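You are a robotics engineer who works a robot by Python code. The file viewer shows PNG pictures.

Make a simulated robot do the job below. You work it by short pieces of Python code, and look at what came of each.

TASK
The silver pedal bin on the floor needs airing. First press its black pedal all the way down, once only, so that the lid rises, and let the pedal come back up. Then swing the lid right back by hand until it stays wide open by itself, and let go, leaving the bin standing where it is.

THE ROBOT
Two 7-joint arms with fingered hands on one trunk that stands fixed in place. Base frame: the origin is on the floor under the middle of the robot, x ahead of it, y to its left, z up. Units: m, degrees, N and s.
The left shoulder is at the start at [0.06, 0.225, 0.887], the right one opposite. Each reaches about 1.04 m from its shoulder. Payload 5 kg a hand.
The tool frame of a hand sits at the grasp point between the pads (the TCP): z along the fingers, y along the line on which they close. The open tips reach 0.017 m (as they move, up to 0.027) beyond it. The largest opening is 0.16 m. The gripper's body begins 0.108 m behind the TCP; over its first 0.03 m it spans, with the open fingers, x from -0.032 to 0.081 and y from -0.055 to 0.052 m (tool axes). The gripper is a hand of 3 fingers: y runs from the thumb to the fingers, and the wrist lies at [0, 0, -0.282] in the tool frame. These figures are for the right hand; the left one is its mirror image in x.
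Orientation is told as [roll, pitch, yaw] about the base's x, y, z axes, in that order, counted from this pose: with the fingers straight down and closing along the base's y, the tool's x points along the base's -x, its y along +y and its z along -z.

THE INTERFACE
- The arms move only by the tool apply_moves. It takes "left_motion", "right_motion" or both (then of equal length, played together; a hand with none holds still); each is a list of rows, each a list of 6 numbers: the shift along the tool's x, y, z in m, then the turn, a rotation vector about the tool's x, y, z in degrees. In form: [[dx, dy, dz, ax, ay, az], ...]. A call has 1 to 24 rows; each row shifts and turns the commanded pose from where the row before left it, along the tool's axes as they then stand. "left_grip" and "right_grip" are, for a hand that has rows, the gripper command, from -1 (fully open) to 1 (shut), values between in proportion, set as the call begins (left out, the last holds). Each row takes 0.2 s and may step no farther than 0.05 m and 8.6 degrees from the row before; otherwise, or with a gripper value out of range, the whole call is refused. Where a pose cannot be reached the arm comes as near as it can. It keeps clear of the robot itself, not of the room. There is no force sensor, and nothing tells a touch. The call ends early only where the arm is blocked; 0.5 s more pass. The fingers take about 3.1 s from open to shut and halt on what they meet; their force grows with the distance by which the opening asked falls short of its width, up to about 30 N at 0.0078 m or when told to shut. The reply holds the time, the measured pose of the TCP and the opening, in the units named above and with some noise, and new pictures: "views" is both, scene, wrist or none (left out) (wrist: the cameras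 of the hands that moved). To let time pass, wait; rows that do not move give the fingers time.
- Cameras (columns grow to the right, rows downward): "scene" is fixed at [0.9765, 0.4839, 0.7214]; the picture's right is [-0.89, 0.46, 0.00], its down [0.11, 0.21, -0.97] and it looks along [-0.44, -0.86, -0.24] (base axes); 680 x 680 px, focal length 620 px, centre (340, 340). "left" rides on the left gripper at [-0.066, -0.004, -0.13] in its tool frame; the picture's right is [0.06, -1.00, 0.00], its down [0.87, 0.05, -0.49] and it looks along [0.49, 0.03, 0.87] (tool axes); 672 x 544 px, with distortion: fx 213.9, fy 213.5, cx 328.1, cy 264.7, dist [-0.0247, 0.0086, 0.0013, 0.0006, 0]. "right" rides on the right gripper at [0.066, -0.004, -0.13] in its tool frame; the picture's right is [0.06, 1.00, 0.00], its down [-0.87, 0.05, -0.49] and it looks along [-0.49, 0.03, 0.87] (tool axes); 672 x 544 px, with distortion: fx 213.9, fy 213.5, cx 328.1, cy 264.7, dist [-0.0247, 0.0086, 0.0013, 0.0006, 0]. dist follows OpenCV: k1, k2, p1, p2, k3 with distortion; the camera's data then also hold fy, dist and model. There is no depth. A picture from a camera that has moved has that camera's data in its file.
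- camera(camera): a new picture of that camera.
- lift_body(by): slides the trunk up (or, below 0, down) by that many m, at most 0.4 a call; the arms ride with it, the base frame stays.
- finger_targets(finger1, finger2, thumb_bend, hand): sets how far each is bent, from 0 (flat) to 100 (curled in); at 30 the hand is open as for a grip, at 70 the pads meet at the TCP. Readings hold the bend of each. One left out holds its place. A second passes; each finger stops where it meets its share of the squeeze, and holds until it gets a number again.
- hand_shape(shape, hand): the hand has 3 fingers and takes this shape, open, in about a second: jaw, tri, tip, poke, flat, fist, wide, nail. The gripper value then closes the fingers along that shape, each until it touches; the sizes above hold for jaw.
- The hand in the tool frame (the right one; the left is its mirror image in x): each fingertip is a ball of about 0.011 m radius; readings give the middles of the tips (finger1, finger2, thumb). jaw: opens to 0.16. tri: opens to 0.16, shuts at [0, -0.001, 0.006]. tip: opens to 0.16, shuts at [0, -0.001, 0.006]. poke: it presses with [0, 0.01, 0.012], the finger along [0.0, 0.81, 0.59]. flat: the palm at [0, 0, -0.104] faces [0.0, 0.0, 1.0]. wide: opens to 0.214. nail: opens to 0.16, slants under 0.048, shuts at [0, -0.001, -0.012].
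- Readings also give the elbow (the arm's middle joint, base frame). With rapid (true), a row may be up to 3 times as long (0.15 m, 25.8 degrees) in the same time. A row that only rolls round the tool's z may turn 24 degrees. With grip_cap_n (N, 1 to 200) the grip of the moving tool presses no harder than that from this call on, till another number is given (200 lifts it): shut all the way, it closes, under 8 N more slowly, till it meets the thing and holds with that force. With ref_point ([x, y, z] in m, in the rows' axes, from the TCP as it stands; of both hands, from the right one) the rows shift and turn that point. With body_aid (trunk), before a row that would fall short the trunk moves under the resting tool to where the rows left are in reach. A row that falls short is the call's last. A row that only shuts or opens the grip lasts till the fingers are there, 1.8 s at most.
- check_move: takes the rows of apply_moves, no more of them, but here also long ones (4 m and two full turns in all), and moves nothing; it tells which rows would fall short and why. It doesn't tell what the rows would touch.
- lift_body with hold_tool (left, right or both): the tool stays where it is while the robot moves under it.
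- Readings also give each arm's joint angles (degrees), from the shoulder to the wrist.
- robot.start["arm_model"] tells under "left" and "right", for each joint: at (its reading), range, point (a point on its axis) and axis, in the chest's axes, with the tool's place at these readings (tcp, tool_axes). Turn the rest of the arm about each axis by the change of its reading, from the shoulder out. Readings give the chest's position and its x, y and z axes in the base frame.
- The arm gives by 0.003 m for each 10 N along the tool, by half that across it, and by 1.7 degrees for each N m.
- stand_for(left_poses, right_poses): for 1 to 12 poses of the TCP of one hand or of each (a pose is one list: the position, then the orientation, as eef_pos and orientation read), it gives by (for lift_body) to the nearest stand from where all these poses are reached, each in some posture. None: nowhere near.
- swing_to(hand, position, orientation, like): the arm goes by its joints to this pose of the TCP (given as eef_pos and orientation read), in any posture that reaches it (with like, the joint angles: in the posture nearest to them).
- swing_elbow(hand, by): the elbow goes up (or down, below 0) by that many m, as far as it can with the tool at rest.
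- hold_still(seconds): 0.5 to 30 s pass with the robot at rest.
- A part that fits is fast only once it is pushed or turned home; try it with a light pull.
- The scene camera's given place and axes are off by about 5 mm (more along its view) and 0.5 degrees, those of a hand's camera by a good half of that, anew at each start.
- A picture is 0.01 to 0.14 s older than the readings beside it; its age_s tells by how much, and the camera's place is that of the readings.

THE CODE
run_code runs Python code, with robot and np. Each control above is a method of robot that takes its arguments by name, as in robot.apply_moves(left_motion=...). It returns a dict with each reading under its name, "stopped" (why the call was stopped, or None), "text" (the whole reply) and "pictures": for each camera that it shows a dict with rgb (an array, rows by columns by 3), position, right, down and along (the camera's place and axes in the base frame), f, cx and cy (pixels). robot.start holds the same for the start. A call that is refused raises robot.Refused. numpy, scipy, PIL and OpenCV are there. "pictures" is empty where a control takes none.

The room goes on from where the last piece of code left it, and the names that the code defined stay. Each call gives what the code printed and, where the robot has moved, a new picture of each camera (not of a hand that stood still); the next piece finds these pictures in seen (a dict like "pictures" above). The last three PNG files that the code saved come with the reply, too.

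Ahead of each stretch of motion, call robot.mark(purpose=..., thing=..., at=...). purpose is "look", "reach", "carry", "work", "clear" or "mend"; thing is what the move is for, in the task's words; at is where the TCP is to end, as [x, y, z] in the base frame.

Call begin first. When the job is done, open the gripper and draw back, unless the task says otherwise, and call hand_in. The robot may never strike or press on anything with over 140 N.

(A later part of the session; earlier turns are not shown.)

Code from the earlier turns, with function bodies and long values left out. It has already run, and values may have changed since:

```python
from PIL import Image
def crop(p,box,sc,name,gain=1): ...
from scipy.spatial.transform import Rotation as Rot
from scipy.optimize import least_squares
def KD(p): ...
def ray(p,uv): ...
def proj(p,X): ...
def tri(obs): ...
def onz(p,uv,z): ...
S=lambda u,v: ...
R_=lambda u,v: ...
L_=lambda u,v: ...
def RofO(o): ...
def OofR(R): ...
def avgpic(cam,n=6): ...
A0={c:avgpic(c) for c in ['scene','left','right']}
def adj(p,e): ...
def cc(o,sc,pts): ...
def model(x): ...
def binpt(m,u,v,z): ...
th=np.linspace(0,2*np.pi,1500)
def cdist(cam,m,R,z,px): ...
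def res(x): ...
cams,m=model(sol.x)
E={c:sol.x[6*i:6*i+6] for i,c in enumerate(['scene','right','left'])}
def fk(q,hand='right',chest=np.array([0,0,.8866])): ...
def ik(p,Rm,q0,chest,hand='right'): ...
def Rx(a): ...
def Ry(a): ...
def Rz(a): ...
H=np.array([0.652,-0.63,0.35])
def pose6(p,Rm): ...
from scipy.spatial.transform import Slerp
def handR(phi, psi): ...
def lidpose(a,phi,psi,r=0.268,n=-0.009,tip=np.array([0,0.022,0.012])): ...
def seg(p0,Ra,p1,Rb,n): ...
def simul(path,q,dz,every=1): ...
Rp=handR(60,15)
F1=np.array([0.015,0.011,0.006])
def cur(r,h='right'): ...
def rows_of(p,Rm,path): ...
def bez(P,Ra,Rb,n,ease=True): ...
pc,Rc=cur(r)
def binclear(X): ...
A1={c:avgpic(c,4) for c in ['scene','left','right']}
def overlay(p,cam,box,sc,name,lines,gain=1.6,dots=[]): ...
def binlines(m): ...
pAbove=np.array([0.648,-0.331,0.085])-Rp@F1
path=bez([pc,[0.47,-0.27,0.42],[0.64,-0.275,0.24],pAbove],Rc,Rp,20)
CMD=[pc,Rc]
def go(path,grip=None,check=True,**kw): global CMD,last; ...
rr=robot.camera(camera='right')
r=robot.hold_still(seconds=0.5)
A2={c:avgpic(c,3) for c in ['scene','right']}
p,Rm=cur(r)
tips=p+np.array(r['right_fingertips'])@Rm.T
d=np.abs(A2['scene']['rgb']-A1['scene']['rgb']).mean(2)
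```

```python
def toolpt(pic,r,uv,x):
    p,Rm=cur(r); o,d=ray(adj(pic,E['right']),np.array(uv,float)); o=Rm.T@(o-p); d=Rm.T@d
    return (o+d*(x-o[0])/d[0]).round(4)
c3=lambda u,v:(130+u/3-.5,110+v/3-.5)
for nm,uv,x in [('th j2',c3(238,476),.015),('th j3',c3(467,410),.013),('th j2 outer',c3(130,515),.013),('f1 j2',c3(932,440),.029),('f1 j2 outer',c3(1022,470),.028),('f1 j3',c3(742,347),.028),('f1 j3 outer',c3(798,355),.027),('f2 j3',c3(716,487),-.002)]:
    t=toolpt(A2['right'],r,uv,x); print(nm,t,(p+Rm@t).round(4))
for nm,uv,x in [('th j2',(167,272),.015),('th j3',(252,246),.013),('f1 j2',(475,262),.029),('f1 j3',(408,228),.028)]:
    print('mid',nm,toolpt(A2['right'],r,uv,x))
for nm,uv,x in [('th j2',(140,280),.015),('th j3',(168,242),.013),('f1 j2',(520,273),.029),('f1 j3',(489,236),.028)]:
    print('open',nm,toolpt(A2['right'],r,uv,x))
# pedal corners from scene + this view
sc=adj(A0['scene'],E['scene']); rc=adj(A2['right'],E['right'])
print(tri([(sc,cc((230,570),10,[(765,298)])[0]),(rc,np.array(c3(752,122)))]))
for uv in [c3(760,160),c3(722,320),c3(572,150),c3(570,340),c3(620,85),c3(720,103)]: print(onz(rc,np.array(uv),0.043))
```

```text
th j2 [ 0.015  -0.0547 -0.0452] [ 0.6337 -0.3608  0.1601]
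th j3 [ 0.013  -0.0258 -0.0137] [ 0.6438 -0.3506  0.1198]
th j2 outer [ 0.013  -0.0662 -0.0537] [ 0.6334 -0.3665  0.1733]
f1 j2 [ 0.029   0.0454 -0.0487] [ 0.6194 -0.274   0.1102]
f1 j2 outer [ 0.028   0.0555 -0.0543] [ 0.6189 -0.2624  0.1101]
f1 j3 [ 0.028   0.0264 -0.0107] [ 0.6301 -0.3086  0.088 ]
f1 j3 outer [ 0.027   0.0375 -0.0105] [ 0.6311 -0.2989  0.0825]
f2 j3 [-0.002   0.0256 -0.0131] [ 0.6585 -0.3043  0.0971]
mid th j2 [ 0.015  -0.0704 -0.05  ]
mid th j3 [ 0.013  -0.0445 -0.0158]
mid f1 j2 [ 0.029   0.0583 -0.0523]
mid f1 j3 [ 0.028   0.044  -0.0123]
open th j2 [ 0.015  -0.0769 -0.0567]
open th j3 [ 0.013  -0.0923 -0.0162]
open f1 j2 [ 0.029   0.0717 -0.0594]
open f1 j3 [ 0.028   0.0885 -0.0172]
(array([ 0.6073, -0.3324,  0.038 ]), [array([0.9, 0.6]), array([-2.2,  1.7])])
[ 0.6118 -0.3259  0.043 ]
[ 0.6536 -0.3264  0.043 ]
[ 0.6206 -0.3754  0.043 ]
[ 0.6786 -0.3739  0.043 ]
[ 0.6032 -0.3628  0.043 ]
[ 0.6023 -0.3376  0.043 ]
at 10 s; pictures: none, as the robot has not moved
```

```python
Rq=handR(50,15); F1=np.array([0.0151,0.0075,0.0058])
t0=CMD[0]+CMD[1]@F1; print(t0)
sl=Slerp([0,1],Rot.from_matrix([CMD[1],Rq]))
path=[]
for f,y,z in [(.25,-0.334,0.080),(.55,-0.336,0.072),(.85,-0.339,0.064),(1,-0.340,0.057),(1,-0.340,0.052),(1,-0.340,0.048),(1,-0.340,0.044),(1,-0.3405,0.040),(1,-0.341,0.037),(1,-0.341,0.034)]:
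    Rm=sl(f).as_matrix(); path.append((np.array([0.649,y,z])-Rm@F1,Rm))
robot.mark(purpose='work',thing='black pedal of the bin',at=[float(v) for v in path[-1][0]])
r=go(path)
A3={c:avgpic(c,3) for c in ['scene','right','left']}
overlay(A3['scene'],'scene',(130,220,400,640),3,'c.png',binlines(m),gain=1.9)
overlay(A3['right'],'right',(130,60,530,340),3,'a.png',binlines(m),gain=2)
```

```text
[ 0.6479 -0.3339  0.0869]
t 12.1 stopped None pos [ 0.6616 -0.339   0.0501] err [-0.0005  0.0016  0.004 ] rot err [ 0.3  0.4 -0.2]
 tips [[0.6475, -0.3435, 0.045], [0.6778, -0.3379, 0.0492], [0.6623, -0.3453, 0.0519]] tool [[0.0154, -0.0002, 0.003], [-0.0157, 0.0014, 0.0041], [0.0, -0.006, 0.0027]] w 0.0 [74.0, 73.0, 72.0]
 q [-3.0, 99.2, -19.3, 65.1, -98.7, 47.5, -22.2] elbow [0.4495, -0.1835, 0.5859] chest [-0.0001, -0.0003, 0.6771]
at 12 s; pictures: scene, right, c.png, a.png
```

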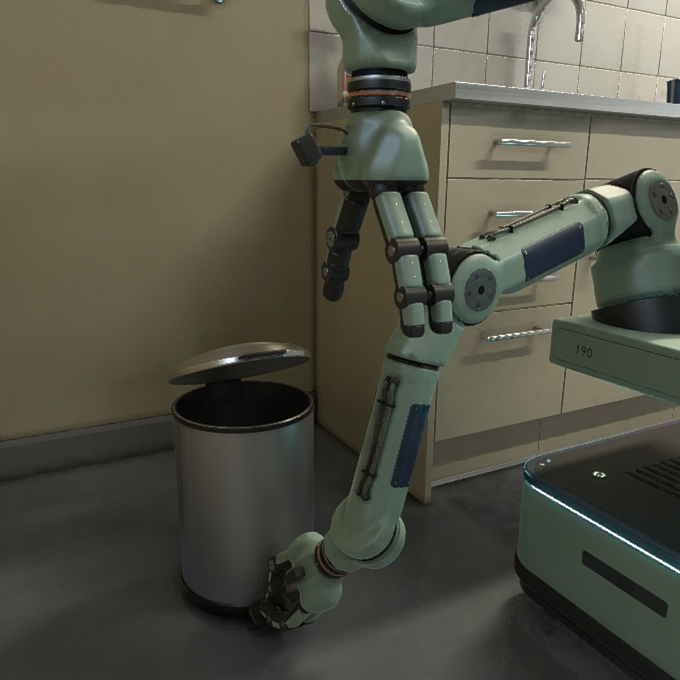

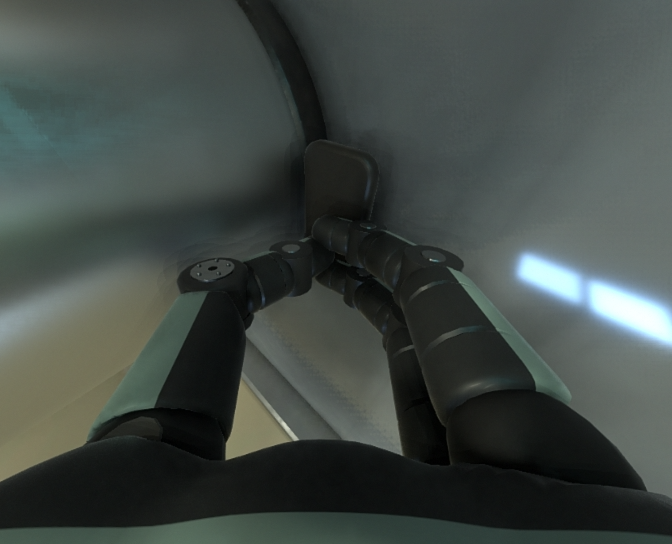

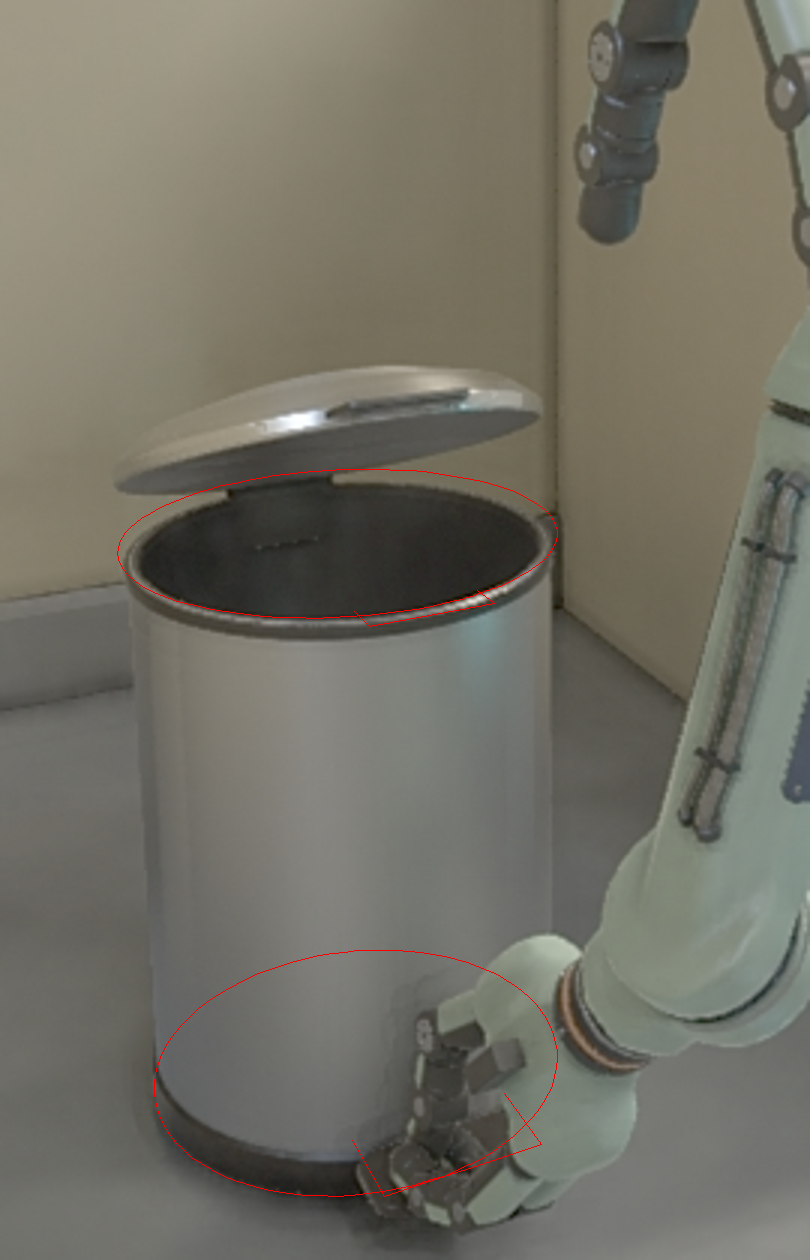

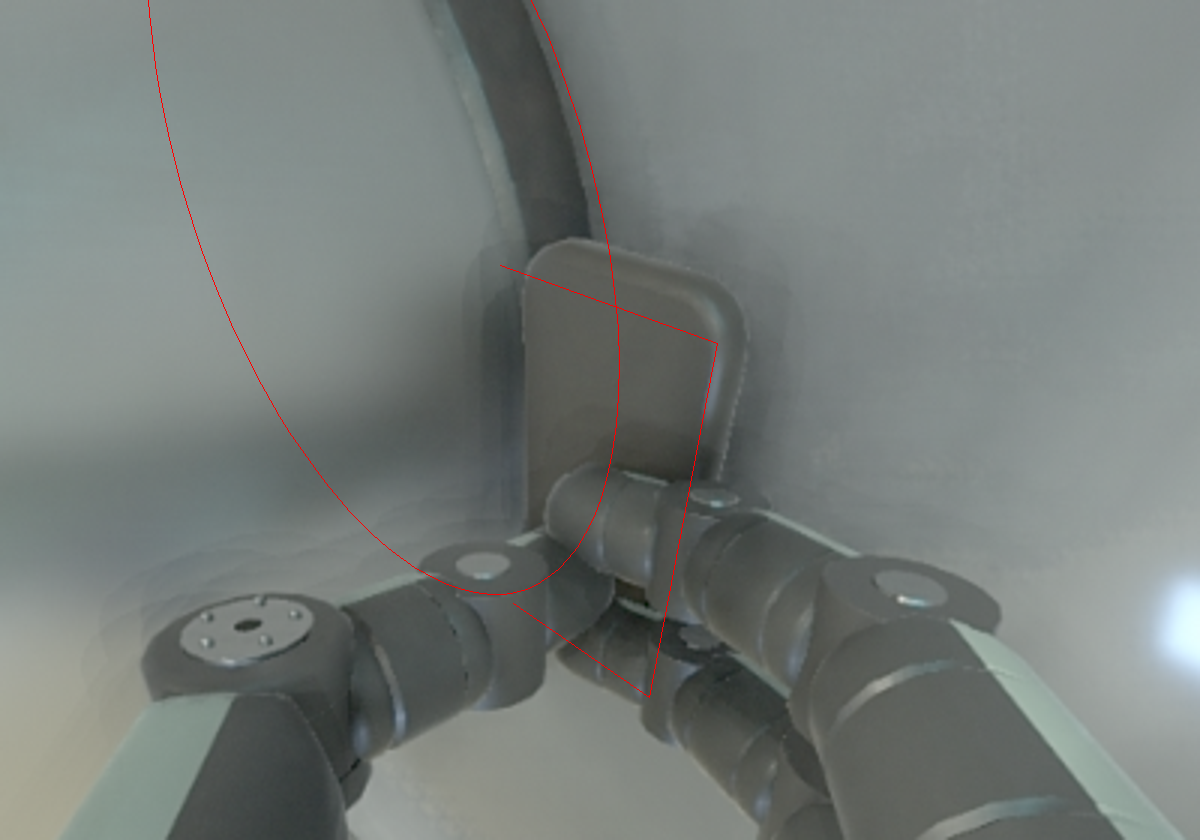

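```python
def onx(p,uv,x):
    o,d=ray(p,np.array(uv,float));return (o+d*(x-o[0])/d[0]).round(4)
path=[(np.array([0.649,-0.341,z])-Rq@F1,Rq) for z in [0.031,0.028,0.025,0.022,0.020]]
robot.mark(purpose='work',thing='black pedal of the bin',at=[float(v) for v in path[-1][0]])
r=go(path)
A4={c:avgpic(c,3) for c in ['scene','right','left']}
overlay(A4['scene'],'scene',(130,220,400,640),3,'c.png',binlines(m),gain=1.9)
overlay(A4['right'],'right',(130,60,530,340),3,'a.png',binlines(m),gain=2)
```

```text
t 13.6 stopped None pos [ 0.6614 -0.3372  0.0357] err [-0.0007  0.0034  0.0036] rot err [ 0.   0.2 -0.3]
 tips [[0.6473, -0.3417, 0.0306], [0.6776, -0.3361, 0.0348], [0.6621, -0.3435, 0.0376]] tool [[0.0154, -0.0002, 0.003], [-0.0157, 0.0014, 0.0041], [0.0, -0.006, 0.0027]] w 0.0 [74.0, 73.0, 72.0]
 q [-2.1, 101.6, -19.5, 61.8, -98.3, 47.7, -22.9] elbow [0.4457, -0.1848, 0.565] chest [0.0001, -0.0003, 0.6771]
at 14 s; pictures: scene, right, c.png, a.png
```

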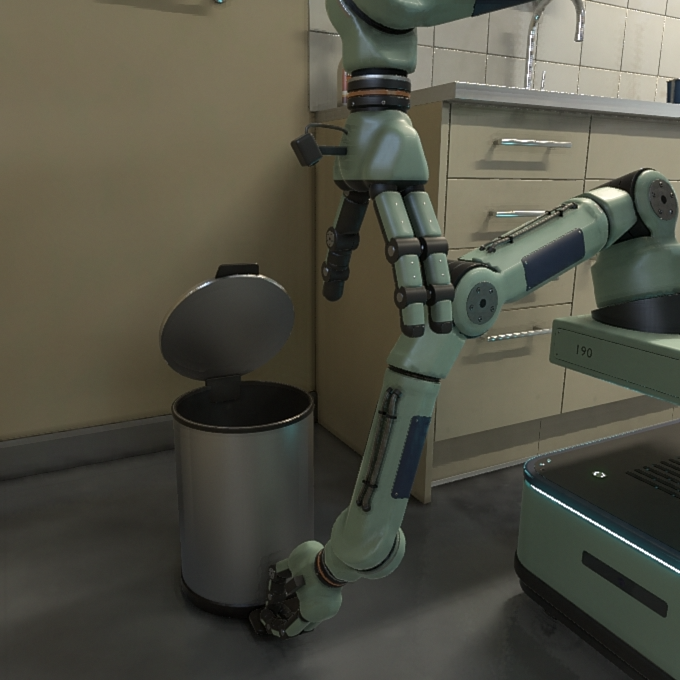

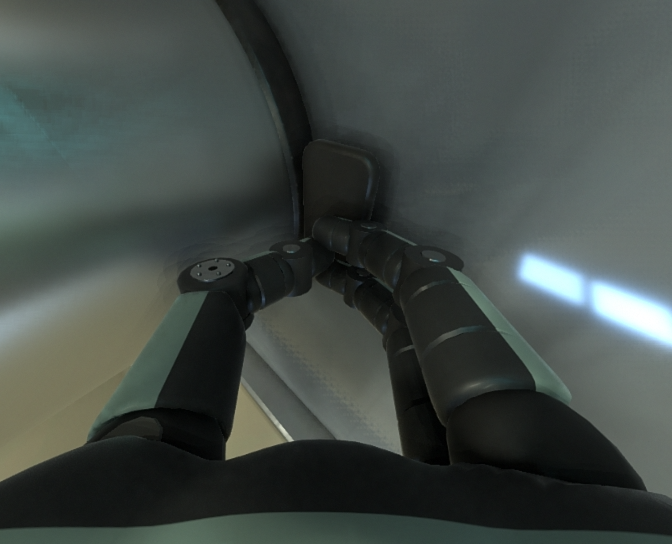

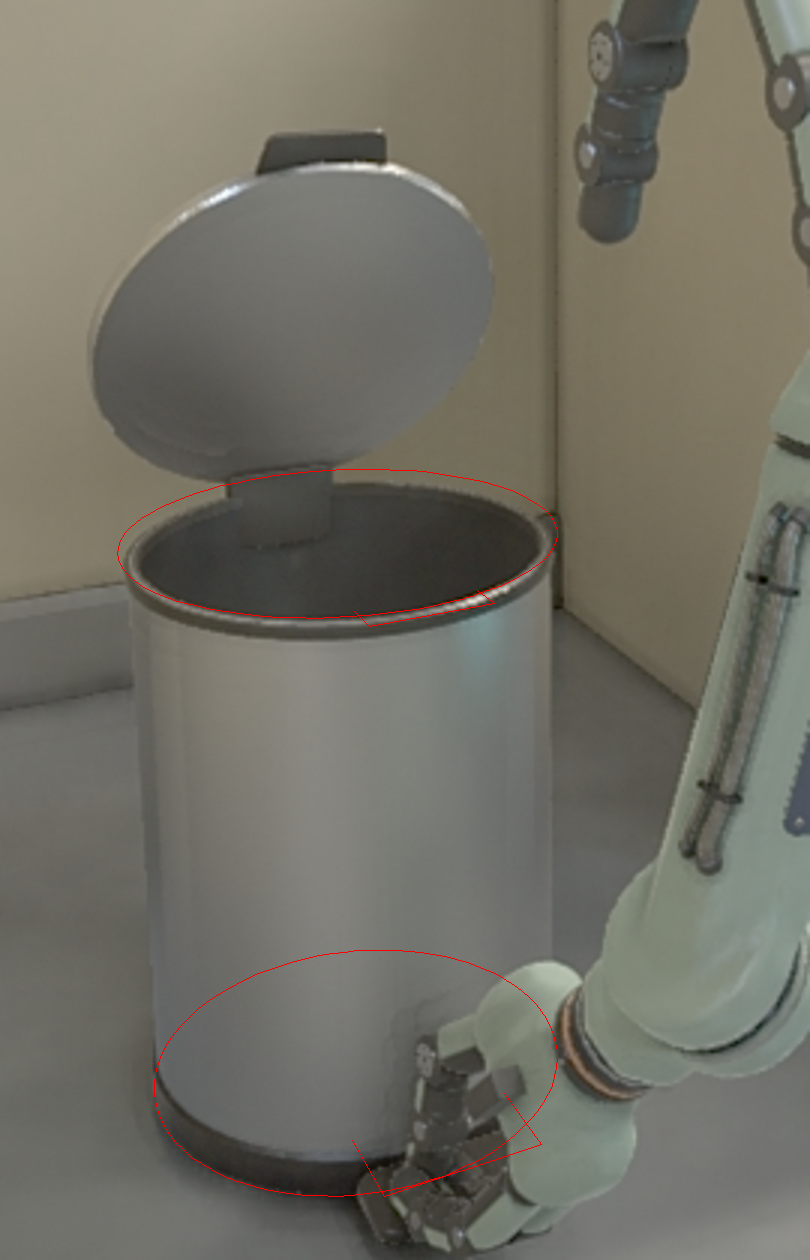

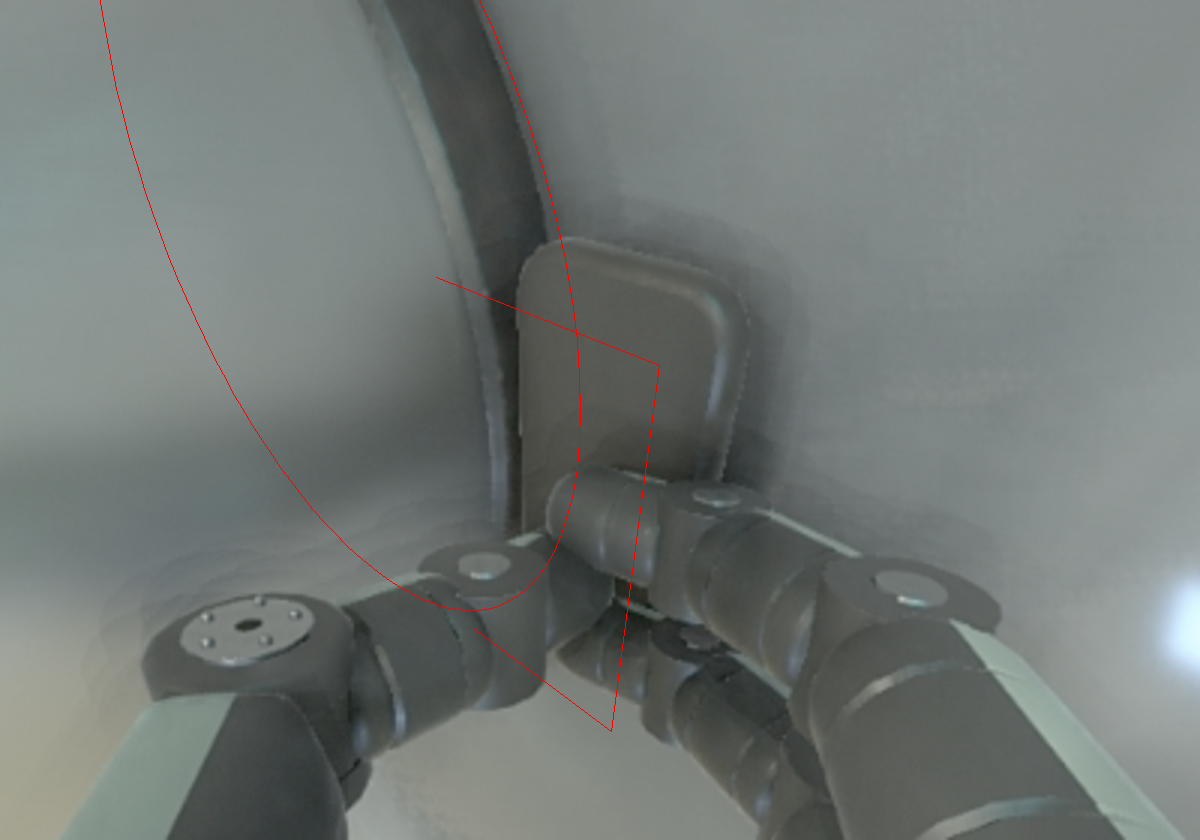

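```python
def tabang(uv,x=0.652):
    X=onx(sc,uv,x); return X,np.degrees(np.arctan2(X[2]-H[2],X[1]-H[1])).round(1),np.hypot(X[2]-H[2],X[1]-H[1]).round(4)
cs=lambda u,v:(130+u/3-.5,220+v/3-.5)
print(tabang(cs(410,398)),tabang(cs(328,131)))
path=[(np.array([0.649,-0.341,z])-Rq@F1,Rq) for z in [0.018,0.016,0.014,0.012]]
robot.mark(purpose='work',thing='black pedal of the bin',at=[float(v) for v in path[-1][0]])
r=go(path)
A5={c:avgpic(c,3) for c in ['scene','right','left']}
overlay(A5['scene'],'scene',(130,220,400,660),3,'c.png',binlines(m),gain=1.9)
overlay(A5['right'],'right',(130,60,530,340),3,'a.png',binlines(m),gain=2)
```

```text
(array([ 0.652 , -0.38  ,  0.4647]), np.float64(24.6), np.float64(0.2751)) (array([ 0.652 , -0.4983,  0.5885]), np.float64(61.1), np.float64(0.2724))
t 14.9 stopped None pos [ 0.6627 -0.3376  0.0293] err [0.0006 0.003  0.0052] rot err [-0.1  0.3 -0.2]
 tips [[0.6486, -0.3418, 0.026], [0.6789, -0.3365, 0.0284], [0.6635, -0.3443, 0.0316]] tool [[0.015, -0.0011, 0.0015], [-0.0157, 0.0014, 0.0041], [-0.0001, -0.0066, 0.0026]] w 0.0 [74.0, 73.0, 72.0]
 q [-1.8, 102.6, -19.5, 60.3, -97.9, 48.0, -23.9] elbow [0.4445, -0.1844, 0.5615] chest [-0.0003, -0.0002, 0.6774]
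at 15 s; pictures: scene, right, c.png, a.png
```

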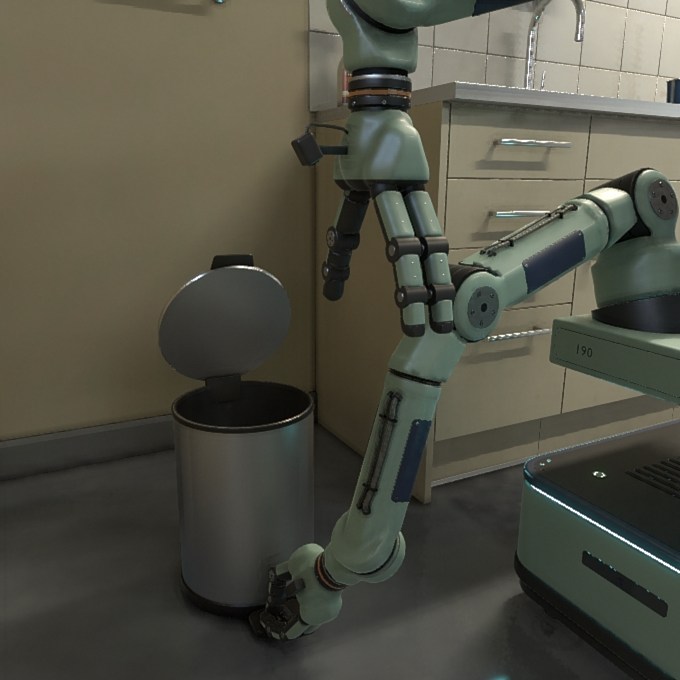

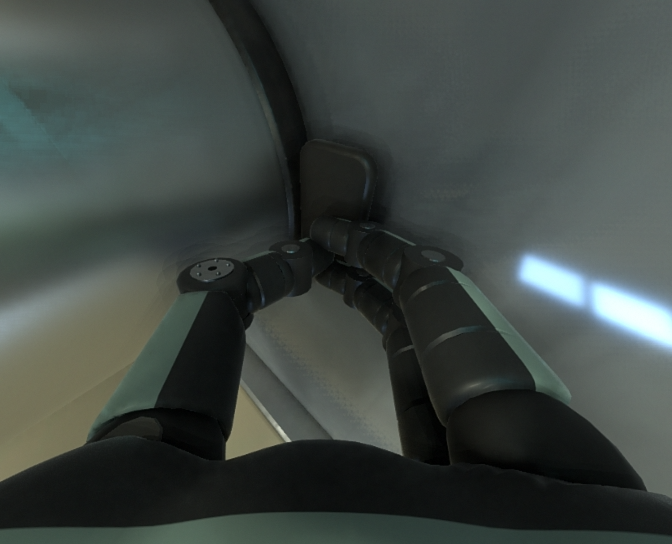

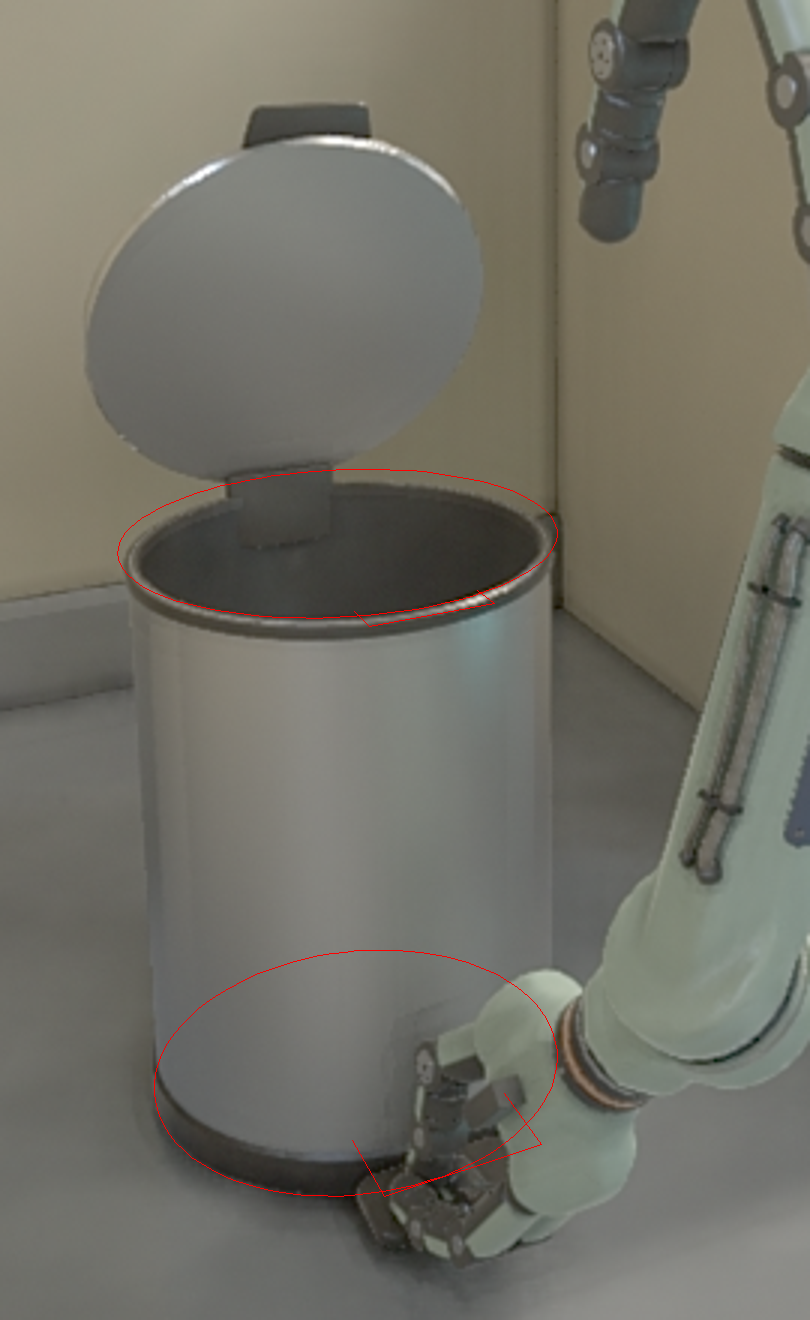

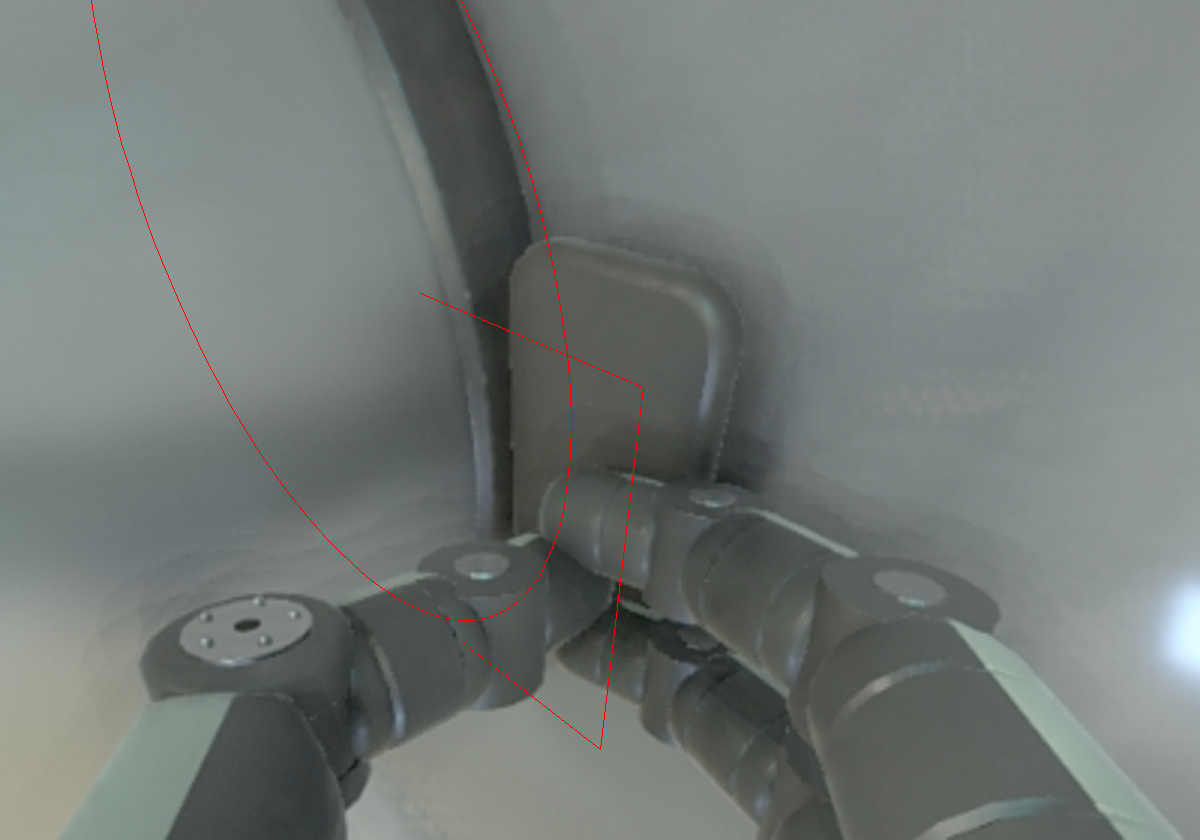

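```python
print(tabang(cs(311,104)))
path=[(np.array([0.649,-0.341,z])-Rq@F1,Rq) for z in [0.0105,0.009]]
robot.mark(purpose='work',thing='black pedal of the bin',at=[float(v) for v in path[-1][0]])
r=go(path)
A6={c:avgpic(c,3) for c in ['scene','right','left']}
g=lambda A:(255*np.clip(A['scene']['rgb']/255.,0,1)**(1/1.8)).astype(np.uint8)
ims=[Image.fromarray(g(A)).crop((150,240,330,440)).resize((720,800),Image.BICUBIC) for A in (A5,A6)]
W=Image.new('RGB',(1440,800)); W.paste(ims[0],(0,0)); W.paste(ims[1],(720,0)); W.save('a.png')
for A in (A4,A5,A6): print(A['scene']['rgb'][248:268,228:240].mean((1,2)).round(0))
```

```text
(array([ 0.652 , -0.5269,  0.6004]), np.float64(67.6), np.float64(0.2708))
t 15.5 stopped None pos [ 0.6628 -0.3379  0.0294] err [0.0007 0.0027 0.0083] rot err [-0.1  0.4 -0.3]
 tips [[0.6494, -0.3427, 0.0267], [0.6782, -0.3376, 0.0291], [0.6636, -0.3446, 0.0317]] tool [[0.0143, -0.0019, 0.0016], [-0.0149, 0.0004, 0.0039], [-0.0001, -0.0066, 0.0026]] w 0.0 [75.0, 73.0, 72.0]
 q [-1.7, 102.9, -19.3, 59.7, -97.5, 48.3, -24.6] elbow [0.4482, -0.1856, 0.556] chest [-0.0005, -0.0002, 0.6788]
[74. 73. 72. 72. 72. 72. 72. 72. 71. 71. 71. 70. 71. 71. 71. 66. 50. 29. 23. 23.]
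[ 75.  75.  74.  74.  75.  76.  56.  36.  26.  27.  26.  25.  25.  24.  23.  20.  14.  65. 147. 148.]
[ 75.  74.  74.  73.  74.  75.  56.  36.  27.  27.  26.  26.  25.  24.  23.  20.  15.  66. 147. 148.]
at 16 s; pictures: scene, a.png
```

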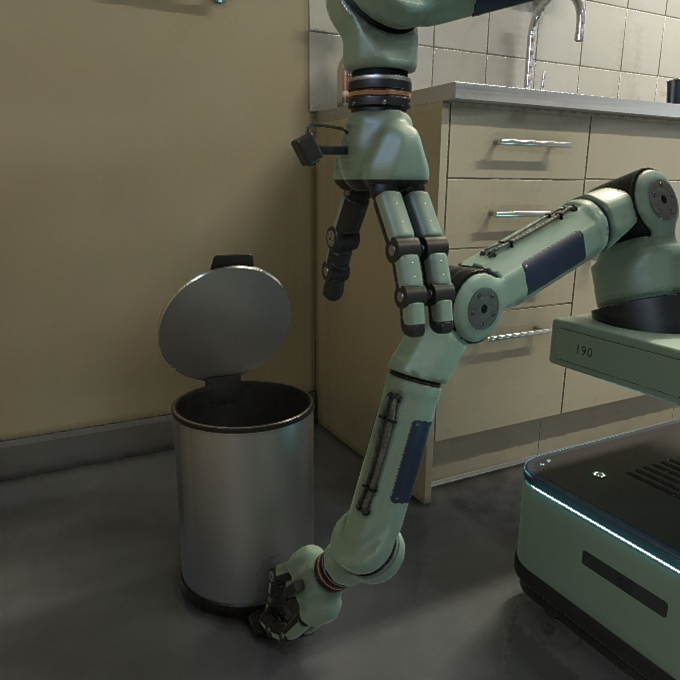

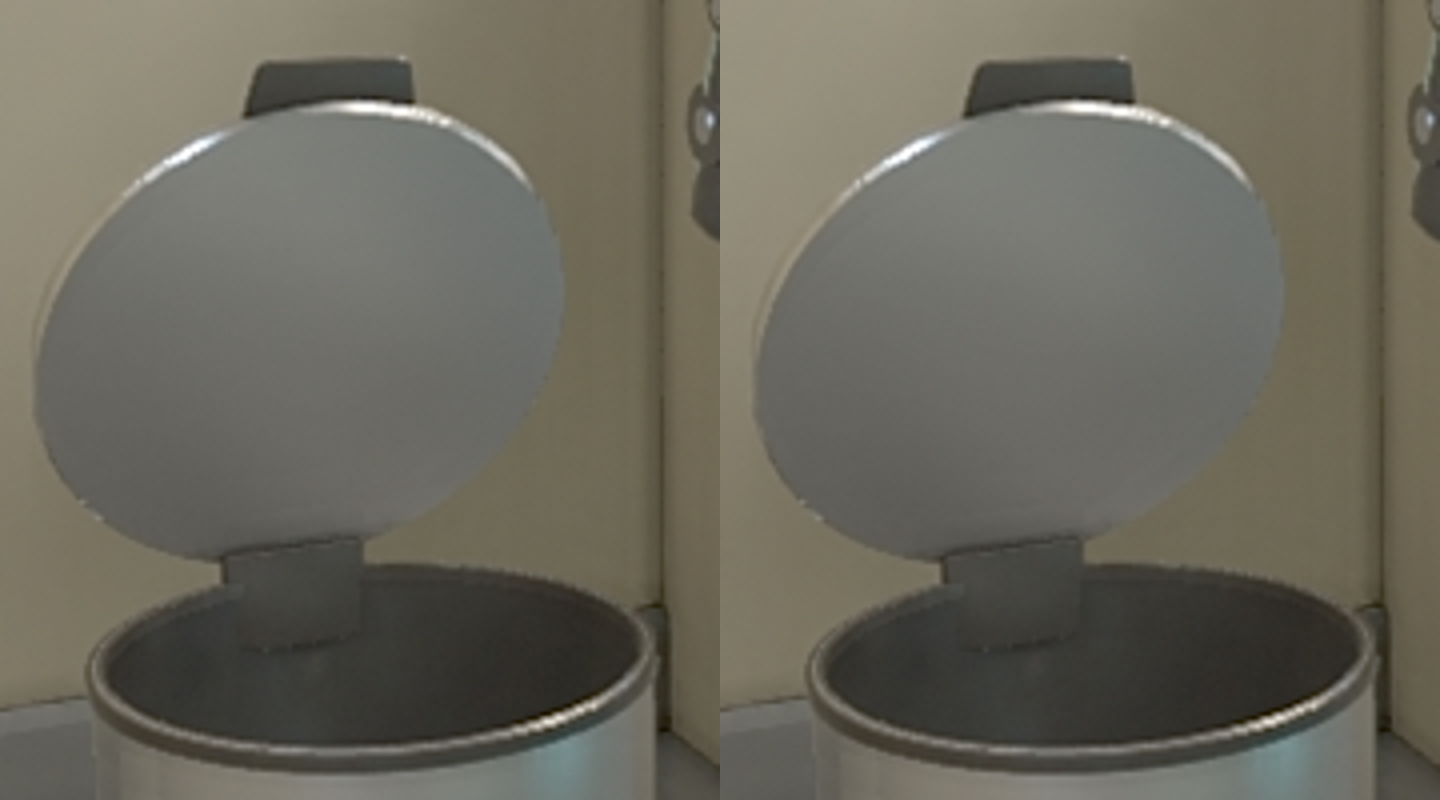

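```python
path=[(np.array([0.649,y,z])-Rq@F1,Rq) for y,z in [(-.341,.014),(-.341,.019),(-.341,.024),(-.341,.029),(-.341,.034),(-.341,.038),(-.341,.042),(-.3405,.046),(-.340,.050),(-.339,.055),(-.337,.063),(-.333,.075)]]
robot.mark(purpose='clear',thing='black pedal of the bin',at=[float(v) for v in path[-1][0]])
r=go(path)
# hinge fit from the pictures taken during the press
c4=lambda pts:cc((150,240),4,pts)
obs_t=[(0,cc((160,355),7,[(650,520),(940,460)])),(1,np.array([cs(350,404),cs(468,392)])),(2,np.array([cs(270,133),cs(386,129)])),(3,c4([(257,62),(412,57)]))]
outl=c4([(33,380),(60,280),(150,185),(250,124),(360,112),(470,140),(540,215),(565,300),(545,390),(470,480),(380,533),(200,560),(110,525),(55,460)])
def hres(x):
    Hh=np.array([m['cx'],x[0],x[1]]); ang=[0,x[2],x[3],x[4]]; out=[]
    for k,px in obs_t:
        T=np.array([binpt(m,m['tw'],m['tf']+x[5],m['tz']+x[6]),binpt(m,-m['tw'],m['tf']+x[5],m['tz']+x[6])])
        out+=list((proj(sc,(T-Hh)@Rx(ang[k]).T+Hh)-px).ravel())
    C=np.stack([m['cx']+x[7]*np.cos(th),m['cy']+x[7]*np.sin(th),m['Hl']+0*th],1); C=proj(sc,(C-Hh)@Rx(x[4]).T+Hh)
    for q in outl:
        i=np.argmin(((C[:-1]-q)**2).sum(1)); t=C[i+1]-C[i]; t/=np.linalg.norm(t); d=q-C[i]; out.append(t[0]*d[1]-t[1]*d[0])
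    return np.r_[out,x[5]/.002,x[6]/.002]
so=least_squares(hres,[-0.63,0.35,24,60,67,0,0,.125],x_scale=[.01,.01,1,1,1,.01,.01,.01])
print(so.x,np.sqrt(np.diag(np.linalg.inv(so.jac.T@so.jac)))*.5,so.fun.round(1))
for uv in [(455,84),(455,100),(443,101)]:
    print([onx(sc,uv,x) for x in (0.19,0.21,0.23)])
```

```text
t 18.4 stopped None pos [ 0.6609 -0.3309  0.0865] err [-0.0012  0.0017 -0.0006] rot err [ 0.2  0.2 -0.1]
 tips [[0.6475, -0.3361, 0.0803], [0.6763, -0.3306, 0.0863], [0.661, -0.3373, 0.0888]] tool [[0.015, 0.0, 0.0044], [-0.0149, 0.0004, 0.0039], [0.0005, -0.0064, 0.0023]] w 0.0 [74.0, 73.0, 73.0]
 q [-6.0, 94.0, -19.5, 72.7, -99.9, 47.3, -19.0] elbow [0.4586, -0.1762, 0.6269] chest [0.001, -0.0002, 0.6768]
[-0.622   0.3493 24.4201 61.8098 68.1087  0.0007  0.0003  0.1232] [0.0008 0.001  0.1895 0.3518 0.3723 0.0006 0.0005 0.0004] [ 0.3 -0.4  0.6  0.5 -1.4  0.6  1.5 -0.7 -1.3  0.7  0.2 -0.2 -0.6  0.5  0.2 -0.2 -0.7 -0.6  1.  -0.9  0.2  0.3  1.4 -0.2 -1.1 -0.2  0.6  0.  -0.2
  0.2  0.3  0.2]
[array([ 0.19 , -0.545,  0.905]), array([ 0.21  , -0.5187,  0.9004]), array([ 0.23  , -0.4925,  0.8958])]
[array([ 0.19  , -0.5424,  0.8757]), array([ 0.21  , -0.5163,  0.8719]), array([ 0.23  , -0.4901,  0.868 ])]
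[array([ 0.19  , -0.5811,  0.8777]), array([ 0.21  , -0.554 ,  0.8738]), array([ 0.23  , -0.5268,  0.8699])]
at 18 s; pictures: scene, right
```

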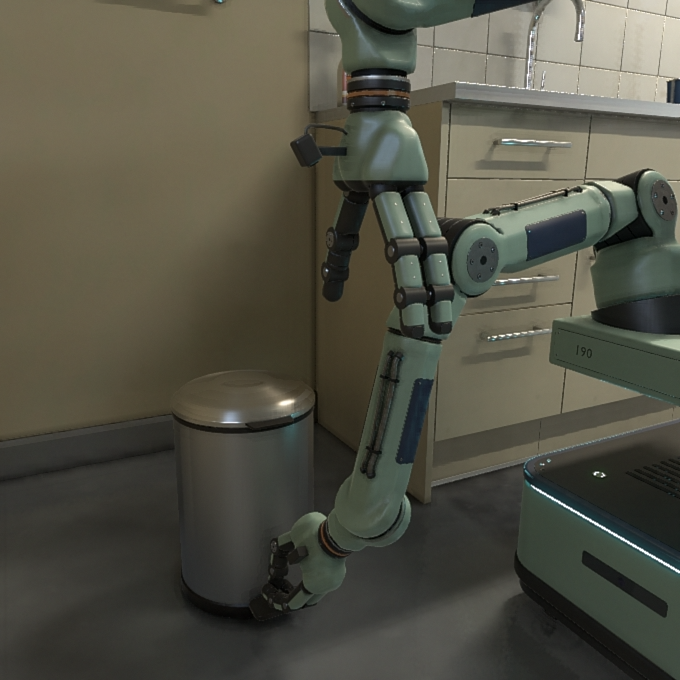

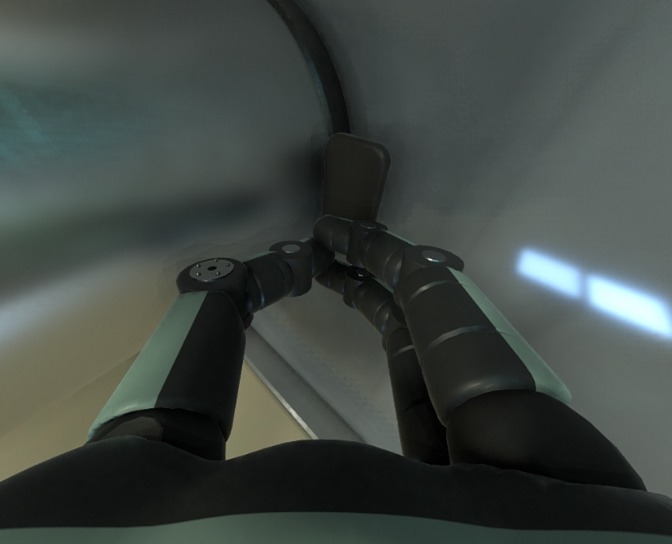

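```python
H=np.array([0.652,-0.622,0.3493])
TF=np.array([0.015,0.0235,0.008])   # finger1's tip at an opening of 0.025
def lidpose(a,phi,psi,rr,n,x=0.640):
    Rm=handR(phi,psi); c=H+Rx(a)@np.array([0,rr,n]); c[0]=x; return c-Rm@TF,Rm
def simul(path,q,every=1):
    dz=-0.21; ch=np.array([0,0,.8866+dz]); Lp=np.array([[0.662,-0.135,0.81],[0.662,-0.12,0.87],[0.662,-0.06,0.94],[0.662,-0.04,1.09],[0.55,0.0,1.14],[0.45,0.055,1.157],[0.662,0.05,0.81]])+[0,0,dz]
    for i,(p,Rm) in enumerate(path):
        q,e1,e2=ik(p,Rm,q,ch); P=fk(q,chest=ch)[2]
        pts=np.vstack([np.linspace(P[1],P[3],20),np.linspace(P[3],P[5],20),np.linspace(P[5],p,15)])
        d=np.linalg.norm(pts[:,None]-Lp[None],axis=2).min()
        dc=np.linalg.norm(np.maximum(pts-[0.21,-0.53,0.90],0),axis=1).min()
        if i%every==every-1: print(p.round(3),OofR(Rm).round(0),q.round(0),round(e1,1),round(e2,1),'elb',P[3].round(2),'wr',P[5].round(2),'dL',round(d,3),'dC',round(dc,3))
    return q
for phi0,phi1,psi0,psi1 in [(28,88,15,15),(28,88,18,18),(30,80,15,10)]:
    print('---')
    pre,Rpre=lidpose(0,phi0,psi0,0.31,-0.016)
    path=bez([CMD[0],[0.655,-0.29,0.15],[0.652,-0.29,0.30],pre],CMD[1],Rpre,10)
    path+=[lidpose(a,phi0+(phi1-phi0)*a/110,psi0+(psi1-psi0)*a/110,0.255,-0.011) for a in range(0,111,10)]
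    simul(path,np.array(r['right_joint angles']),2)
    print(robot.check_move(right_motion=rows_of(CMD[0],CMD[1],path))['text'])
```

```text
---
[ 0.659 -0.315  0.125] [-44. -11.  10.] [-11.  92. -20.  77. -99.  52. -20.] 0.0 0.0 elb [ 0.46 -0.15  0.65] wr [ 0.59 -0.13  0.32] dL 0.172 dC 0.305
[ 0.656 -0.301  0.187] [-49. -10.  11.] [-16.  87. -21.  82. -97.  57. -23.] 0.0 0.0 elb [ 0.45 -0.12  0.7 ] wr [ 0.58 -0.1   0.37] dL 0.162 dC 0.305
[ 0.654 -0.298  0.256] [-55.  -9.  12.] [-22.  82. -22.  87. -95.  63. -28.] 0.0 0.0 elb [ 0.44 -0.1   0.74] wr [ 0.58 -0.08  0.42] dL 0.155 dC 0.305
[ 0.653 -0.303  0.318] [-60.  -8.  13.] [-26.  78. -25.  91. -94.  67. -32.] 0.0 0.0 elb [ 0.43 -0.09  0.78] wr [ 0.58 -0.07  0.46] dL 0.147 dC 0.305
[ 0.652 -0.313  0.359] [-63.  -7.  13.] [-28.  75. -27.  94. -94.  70. -35.] 0.0 0.0 elb [ 0.42 -0.09  0.8 ] wr [ 0.58 -0.07  0.49] dL 0.139 dC 0.305
[ 0.652 -0.372  0.409] [-57.  -8.  13.] [-25.  63. -28. 102. -98.  62. -34.] 0.0 0.0 elb [ 0.41 -0.15  0.87] wr [ 0.58 -0.15  0.56] dL 0.093 dC 0.305
[ 0.652 -0.404  0.492] [-47. -10.  11.] [-22.  45. -27. 106. -92.  55. -47.] 0.0 0.0 elb [ 0.35 -0.22  0.96] wr [ 0.58 -0.21  0.68] dL 0.124 dC 0.305
[ 0.652 -0.462  0.56 ] [-36. -12.   9.] [-12.  31. -23. 102. -78.  51. -69.] 0.0 0.0 elb [ 0.29 -0.3   1.  ] wr [ 0.58 -0.31  0.78] dL 0.239 dC 0.248
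[ 0.652 -0.541  0.605] [-25. -14.   6.] [  4.  25. -15.  91. -58.  51. -98.] 0.0 0.0 elb [ 0.26 -0.37  1.  ] wr [ 0.58 -0.43  0.85] dL 0.369 dC 0.192
[ 0.652 -0.631  0.621] [-13. -15.   3.] [  22.   28.   -6.   72.  -39.   62. -129.] 0.0 0.0 elb [ 0.27 -0.42  0.96] wr [ 0.58 -0.57  0.89] dL 0.49 dC 0.134
[ 0.652 -0.722  0.605] [ -2. -15.   1.] [  37.   44.   -1.   37.  -33.   87. -155.] 0.0 0.0 elb [ 0.31 -0.49  0.86] wr [ 0.58 -0.71  0.88] dL 0.521 dC 0.099
every row is in reach
right fingertips at the last pose, as now bent (base frame): [[0.638, -0.721, 0.597], [0.667, -0.719, 0.605], [0.652, -0.726, 0.603]]
---
[ 0.659 -0.315  0.125] [-44. -11.  11.] [-11.  92. -20.  77. -99.  51. -19.] 0.0 0.0 elb [ 0.46 -0.15  0.65] wr [ 0.58 -0.13  0.32] dL 0.173 dC 0.305
[ 0.656 -0.301  0.187] [-49. -11.  12.] [-17.  87. -21.  83. -98.  57. -21.] 0.0 0.0 elb [ 0.45 -0.12  0.7 ] wr [ 0.58 -0.1   0.37] dL 0.165 dC 0.305
[ 0.653 -0.298  0.256] [-55. -10.  14.] [-23.  82. -23.  89. -97.  61. -24.] 0.0 0.0 elb [ 0.44 -0.1   0.74] wr [ 0.57 -0.08  0.42] dL 0.161 dC 0.305
[ 0.652 -0.302  0.318] [-60.  -9.  15.] [-27.  78. -26.  94. -97.  65. -28.] 0.0 0.0 elb [ 0.42 -0.09  0.78] wr [ 0.57 -0.07  0.46] dL 0.155 dC 0.305
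[ 0.652 -0.312  0.36 ] [-63.  -8.  16.] [-29.  75. -28.  97. -98.  67. -30.] 0.0 0.0 elb [ 0.41 -0.08  0.81] wr [ 0.56 -0.08  0.49] dL 0.149 dC 0.305
[ 0.652 -0.372  0.409] [-58. -10.  15.] [ -26.   63.  -30.  105. -101.   59.  -29.] 0.0 0.0 elb [ 0.4  -0.14  0.87] wr [ 0.56 -0.15  0.56] dL 0.107 dC 0.305
[ 0.652 -0.403  0.493] [-47. -12.  13.] [-23.  44. -29. 109. -96.  52. -41.] 0.0 0.0 elb [ 0.35 -0.22  0.96] wr [ 0.56 -0.21  0.68] dL 0.135 dC 0.305
[ 0.652 -0.462  0.561] [-36. -15.  10.] [-14.  30. -25. 105. -81.  46. -63.] 0.0 0.0 elb [ 0.29 -0.3   1.  ] wr [ 0.56 -0.31  0.78] dL 0.244 dC 0.248
[ 0.652 -0.541  0.606] [-25. -16.   7.] [  3.  23. -16.  94. -58.  46. -95.] 0.0 0.0 elb [ 0.25 -0.37  1.  ] wr [ 0.56 -0.43  0.85] dL 0.371 dC 0.192
[ 0.652 -0.631  0.621] [-14. -18.   4.] [  23.   26.   -5.   75.  -37.   56. -128.] 0.0 0.0 elb [ 0.25 -0.42  0.97] wr [ 0.56 -0.57  0.88] dL 0.49 dC 0.132
[ 0.652 -0.722  0.606] [ -2. -18.   1.] [  38.   40.    1.   44.  -29.   80. -153.] 0.0 0.0 elb [ 0.29 -0.49  0.88] wr [ 0.56 -0.71  0.87] dL 0.523 dC 0.087
every row is in reach
right fingertips at the last pose, as now bent (base frame): [[0.638, -0.721, 0.597], [0.667, -0.719, 0.606], [0.652, -0.726, 0.604]]
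---
[ 0.659 -0.315  0.125] [-44. -11.  10.] [-11.  91. -20.  77. -99.  51. -20.] 0.0 0.0 elb [ 0.46 -0.15  0.65] wr [ 0.59 -0.13  0.32] dL 0.172 dC 0.305
[ 0.656 -0.301  0.187] [-49. -10.  11.] [-16.  87. -20.  83. -97.  57. -23.] 0.0 0.0 elb [ 0.45 -0.13  0.7 ] wr [ 0.58 -0.1   0.37] dL 0.16 dC 0.305
[ 0.654 -0.298  0.256] [-53.  -9.  12.] [-21.  81. -22.  88. -95.  62. -27.] 0.0 0.0 elb [ 0.44 -0.11  0.75] wr [ 0.58 -0.08  0.42] dL 0.152 dC 0.305
[ 0.653 -0.303  0.318] [-58.  -8.  13.] [-25.  76. -24.  92. -95.  66. -32.] 0.0 0.0 elb [ 0.43 -0.1   0.79] wr [ 0.58 -0.07  0.47] dL 0.143 dC 0.305
[ 0.652 -0.314  0.359] [-61.  -7.  13.] [-28.  73. -26.  95. -95.  68. -34.] 0.0 0.0 elb [ 0.42 -0.1   0.81] wr [ 0.58 -0.08  0.5 ] dL 0.133 dC 0.305
[ 0.653 -0.373  0.409] [-56.  -8.  12.] [-24.  62. -28. 101. -97.  61. -35.] 0.0 0.0 elb [ 0.41 -0.15  0.87] wr [ 0.58 -0.15  0.56] dL 0.089 dC 0.305
[ 0.653 -0.404  0.492] [-47.  -9.  10.] [-21.  46. -26. 104. -90.  57. -49.] 0.0 0.0 elb [ 0.36 -0.22  0.95] wr [ 0.59 -0.21  0.68] dL 0.116 dC 0.305
[ 0.653 -0.462  0.561] [-38. -10.   8.] [-14.  33. -23. 100. -79.  55. -70.] 0.0 0.0 elb [ 0.3  -0.29  0.99] wr [ 0.59 -0.3   0.78] dL 0.224 dC 0.256
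[ 0.653 -0.54   0.606] [-29. -10.   6.] [ -0.  27. -18.  89. -63.  56. -96.] 0.0 0.0 elb [ 0.28 -0.35  0.99] wr [ 0.6  -0.41  0.85] dL 0.35 dC 0.206
[ 0.653 -0.63   0.622] [-19. -10.   4.] [  16.   30.  -11.   72.  -47.   64. -123.] 0.0 0.0 elb [ 0.28 -0.4   0.96] wr [ 0.6  -0.54  0.88] dL 0.472 dC 0.155
[ 0.653 -0.72   0.607] [-10. -10.   2.] [  31.   43.   -6.   42.  -39.   84. -149.] 0.0 0.0 elb [ 0.32 -0.46  0.88] wr [ 0.6  -0.67  0.88] dL 0.507 dC 0.121
every row is in reach
right fingertips at the last pose, as now bent (base frame): [[0.639, -0.72, 0.601], [0.668, -0.718, 0.606], [0.653, -0.725, 0.606]]
at 18 s; pictures: scene
```

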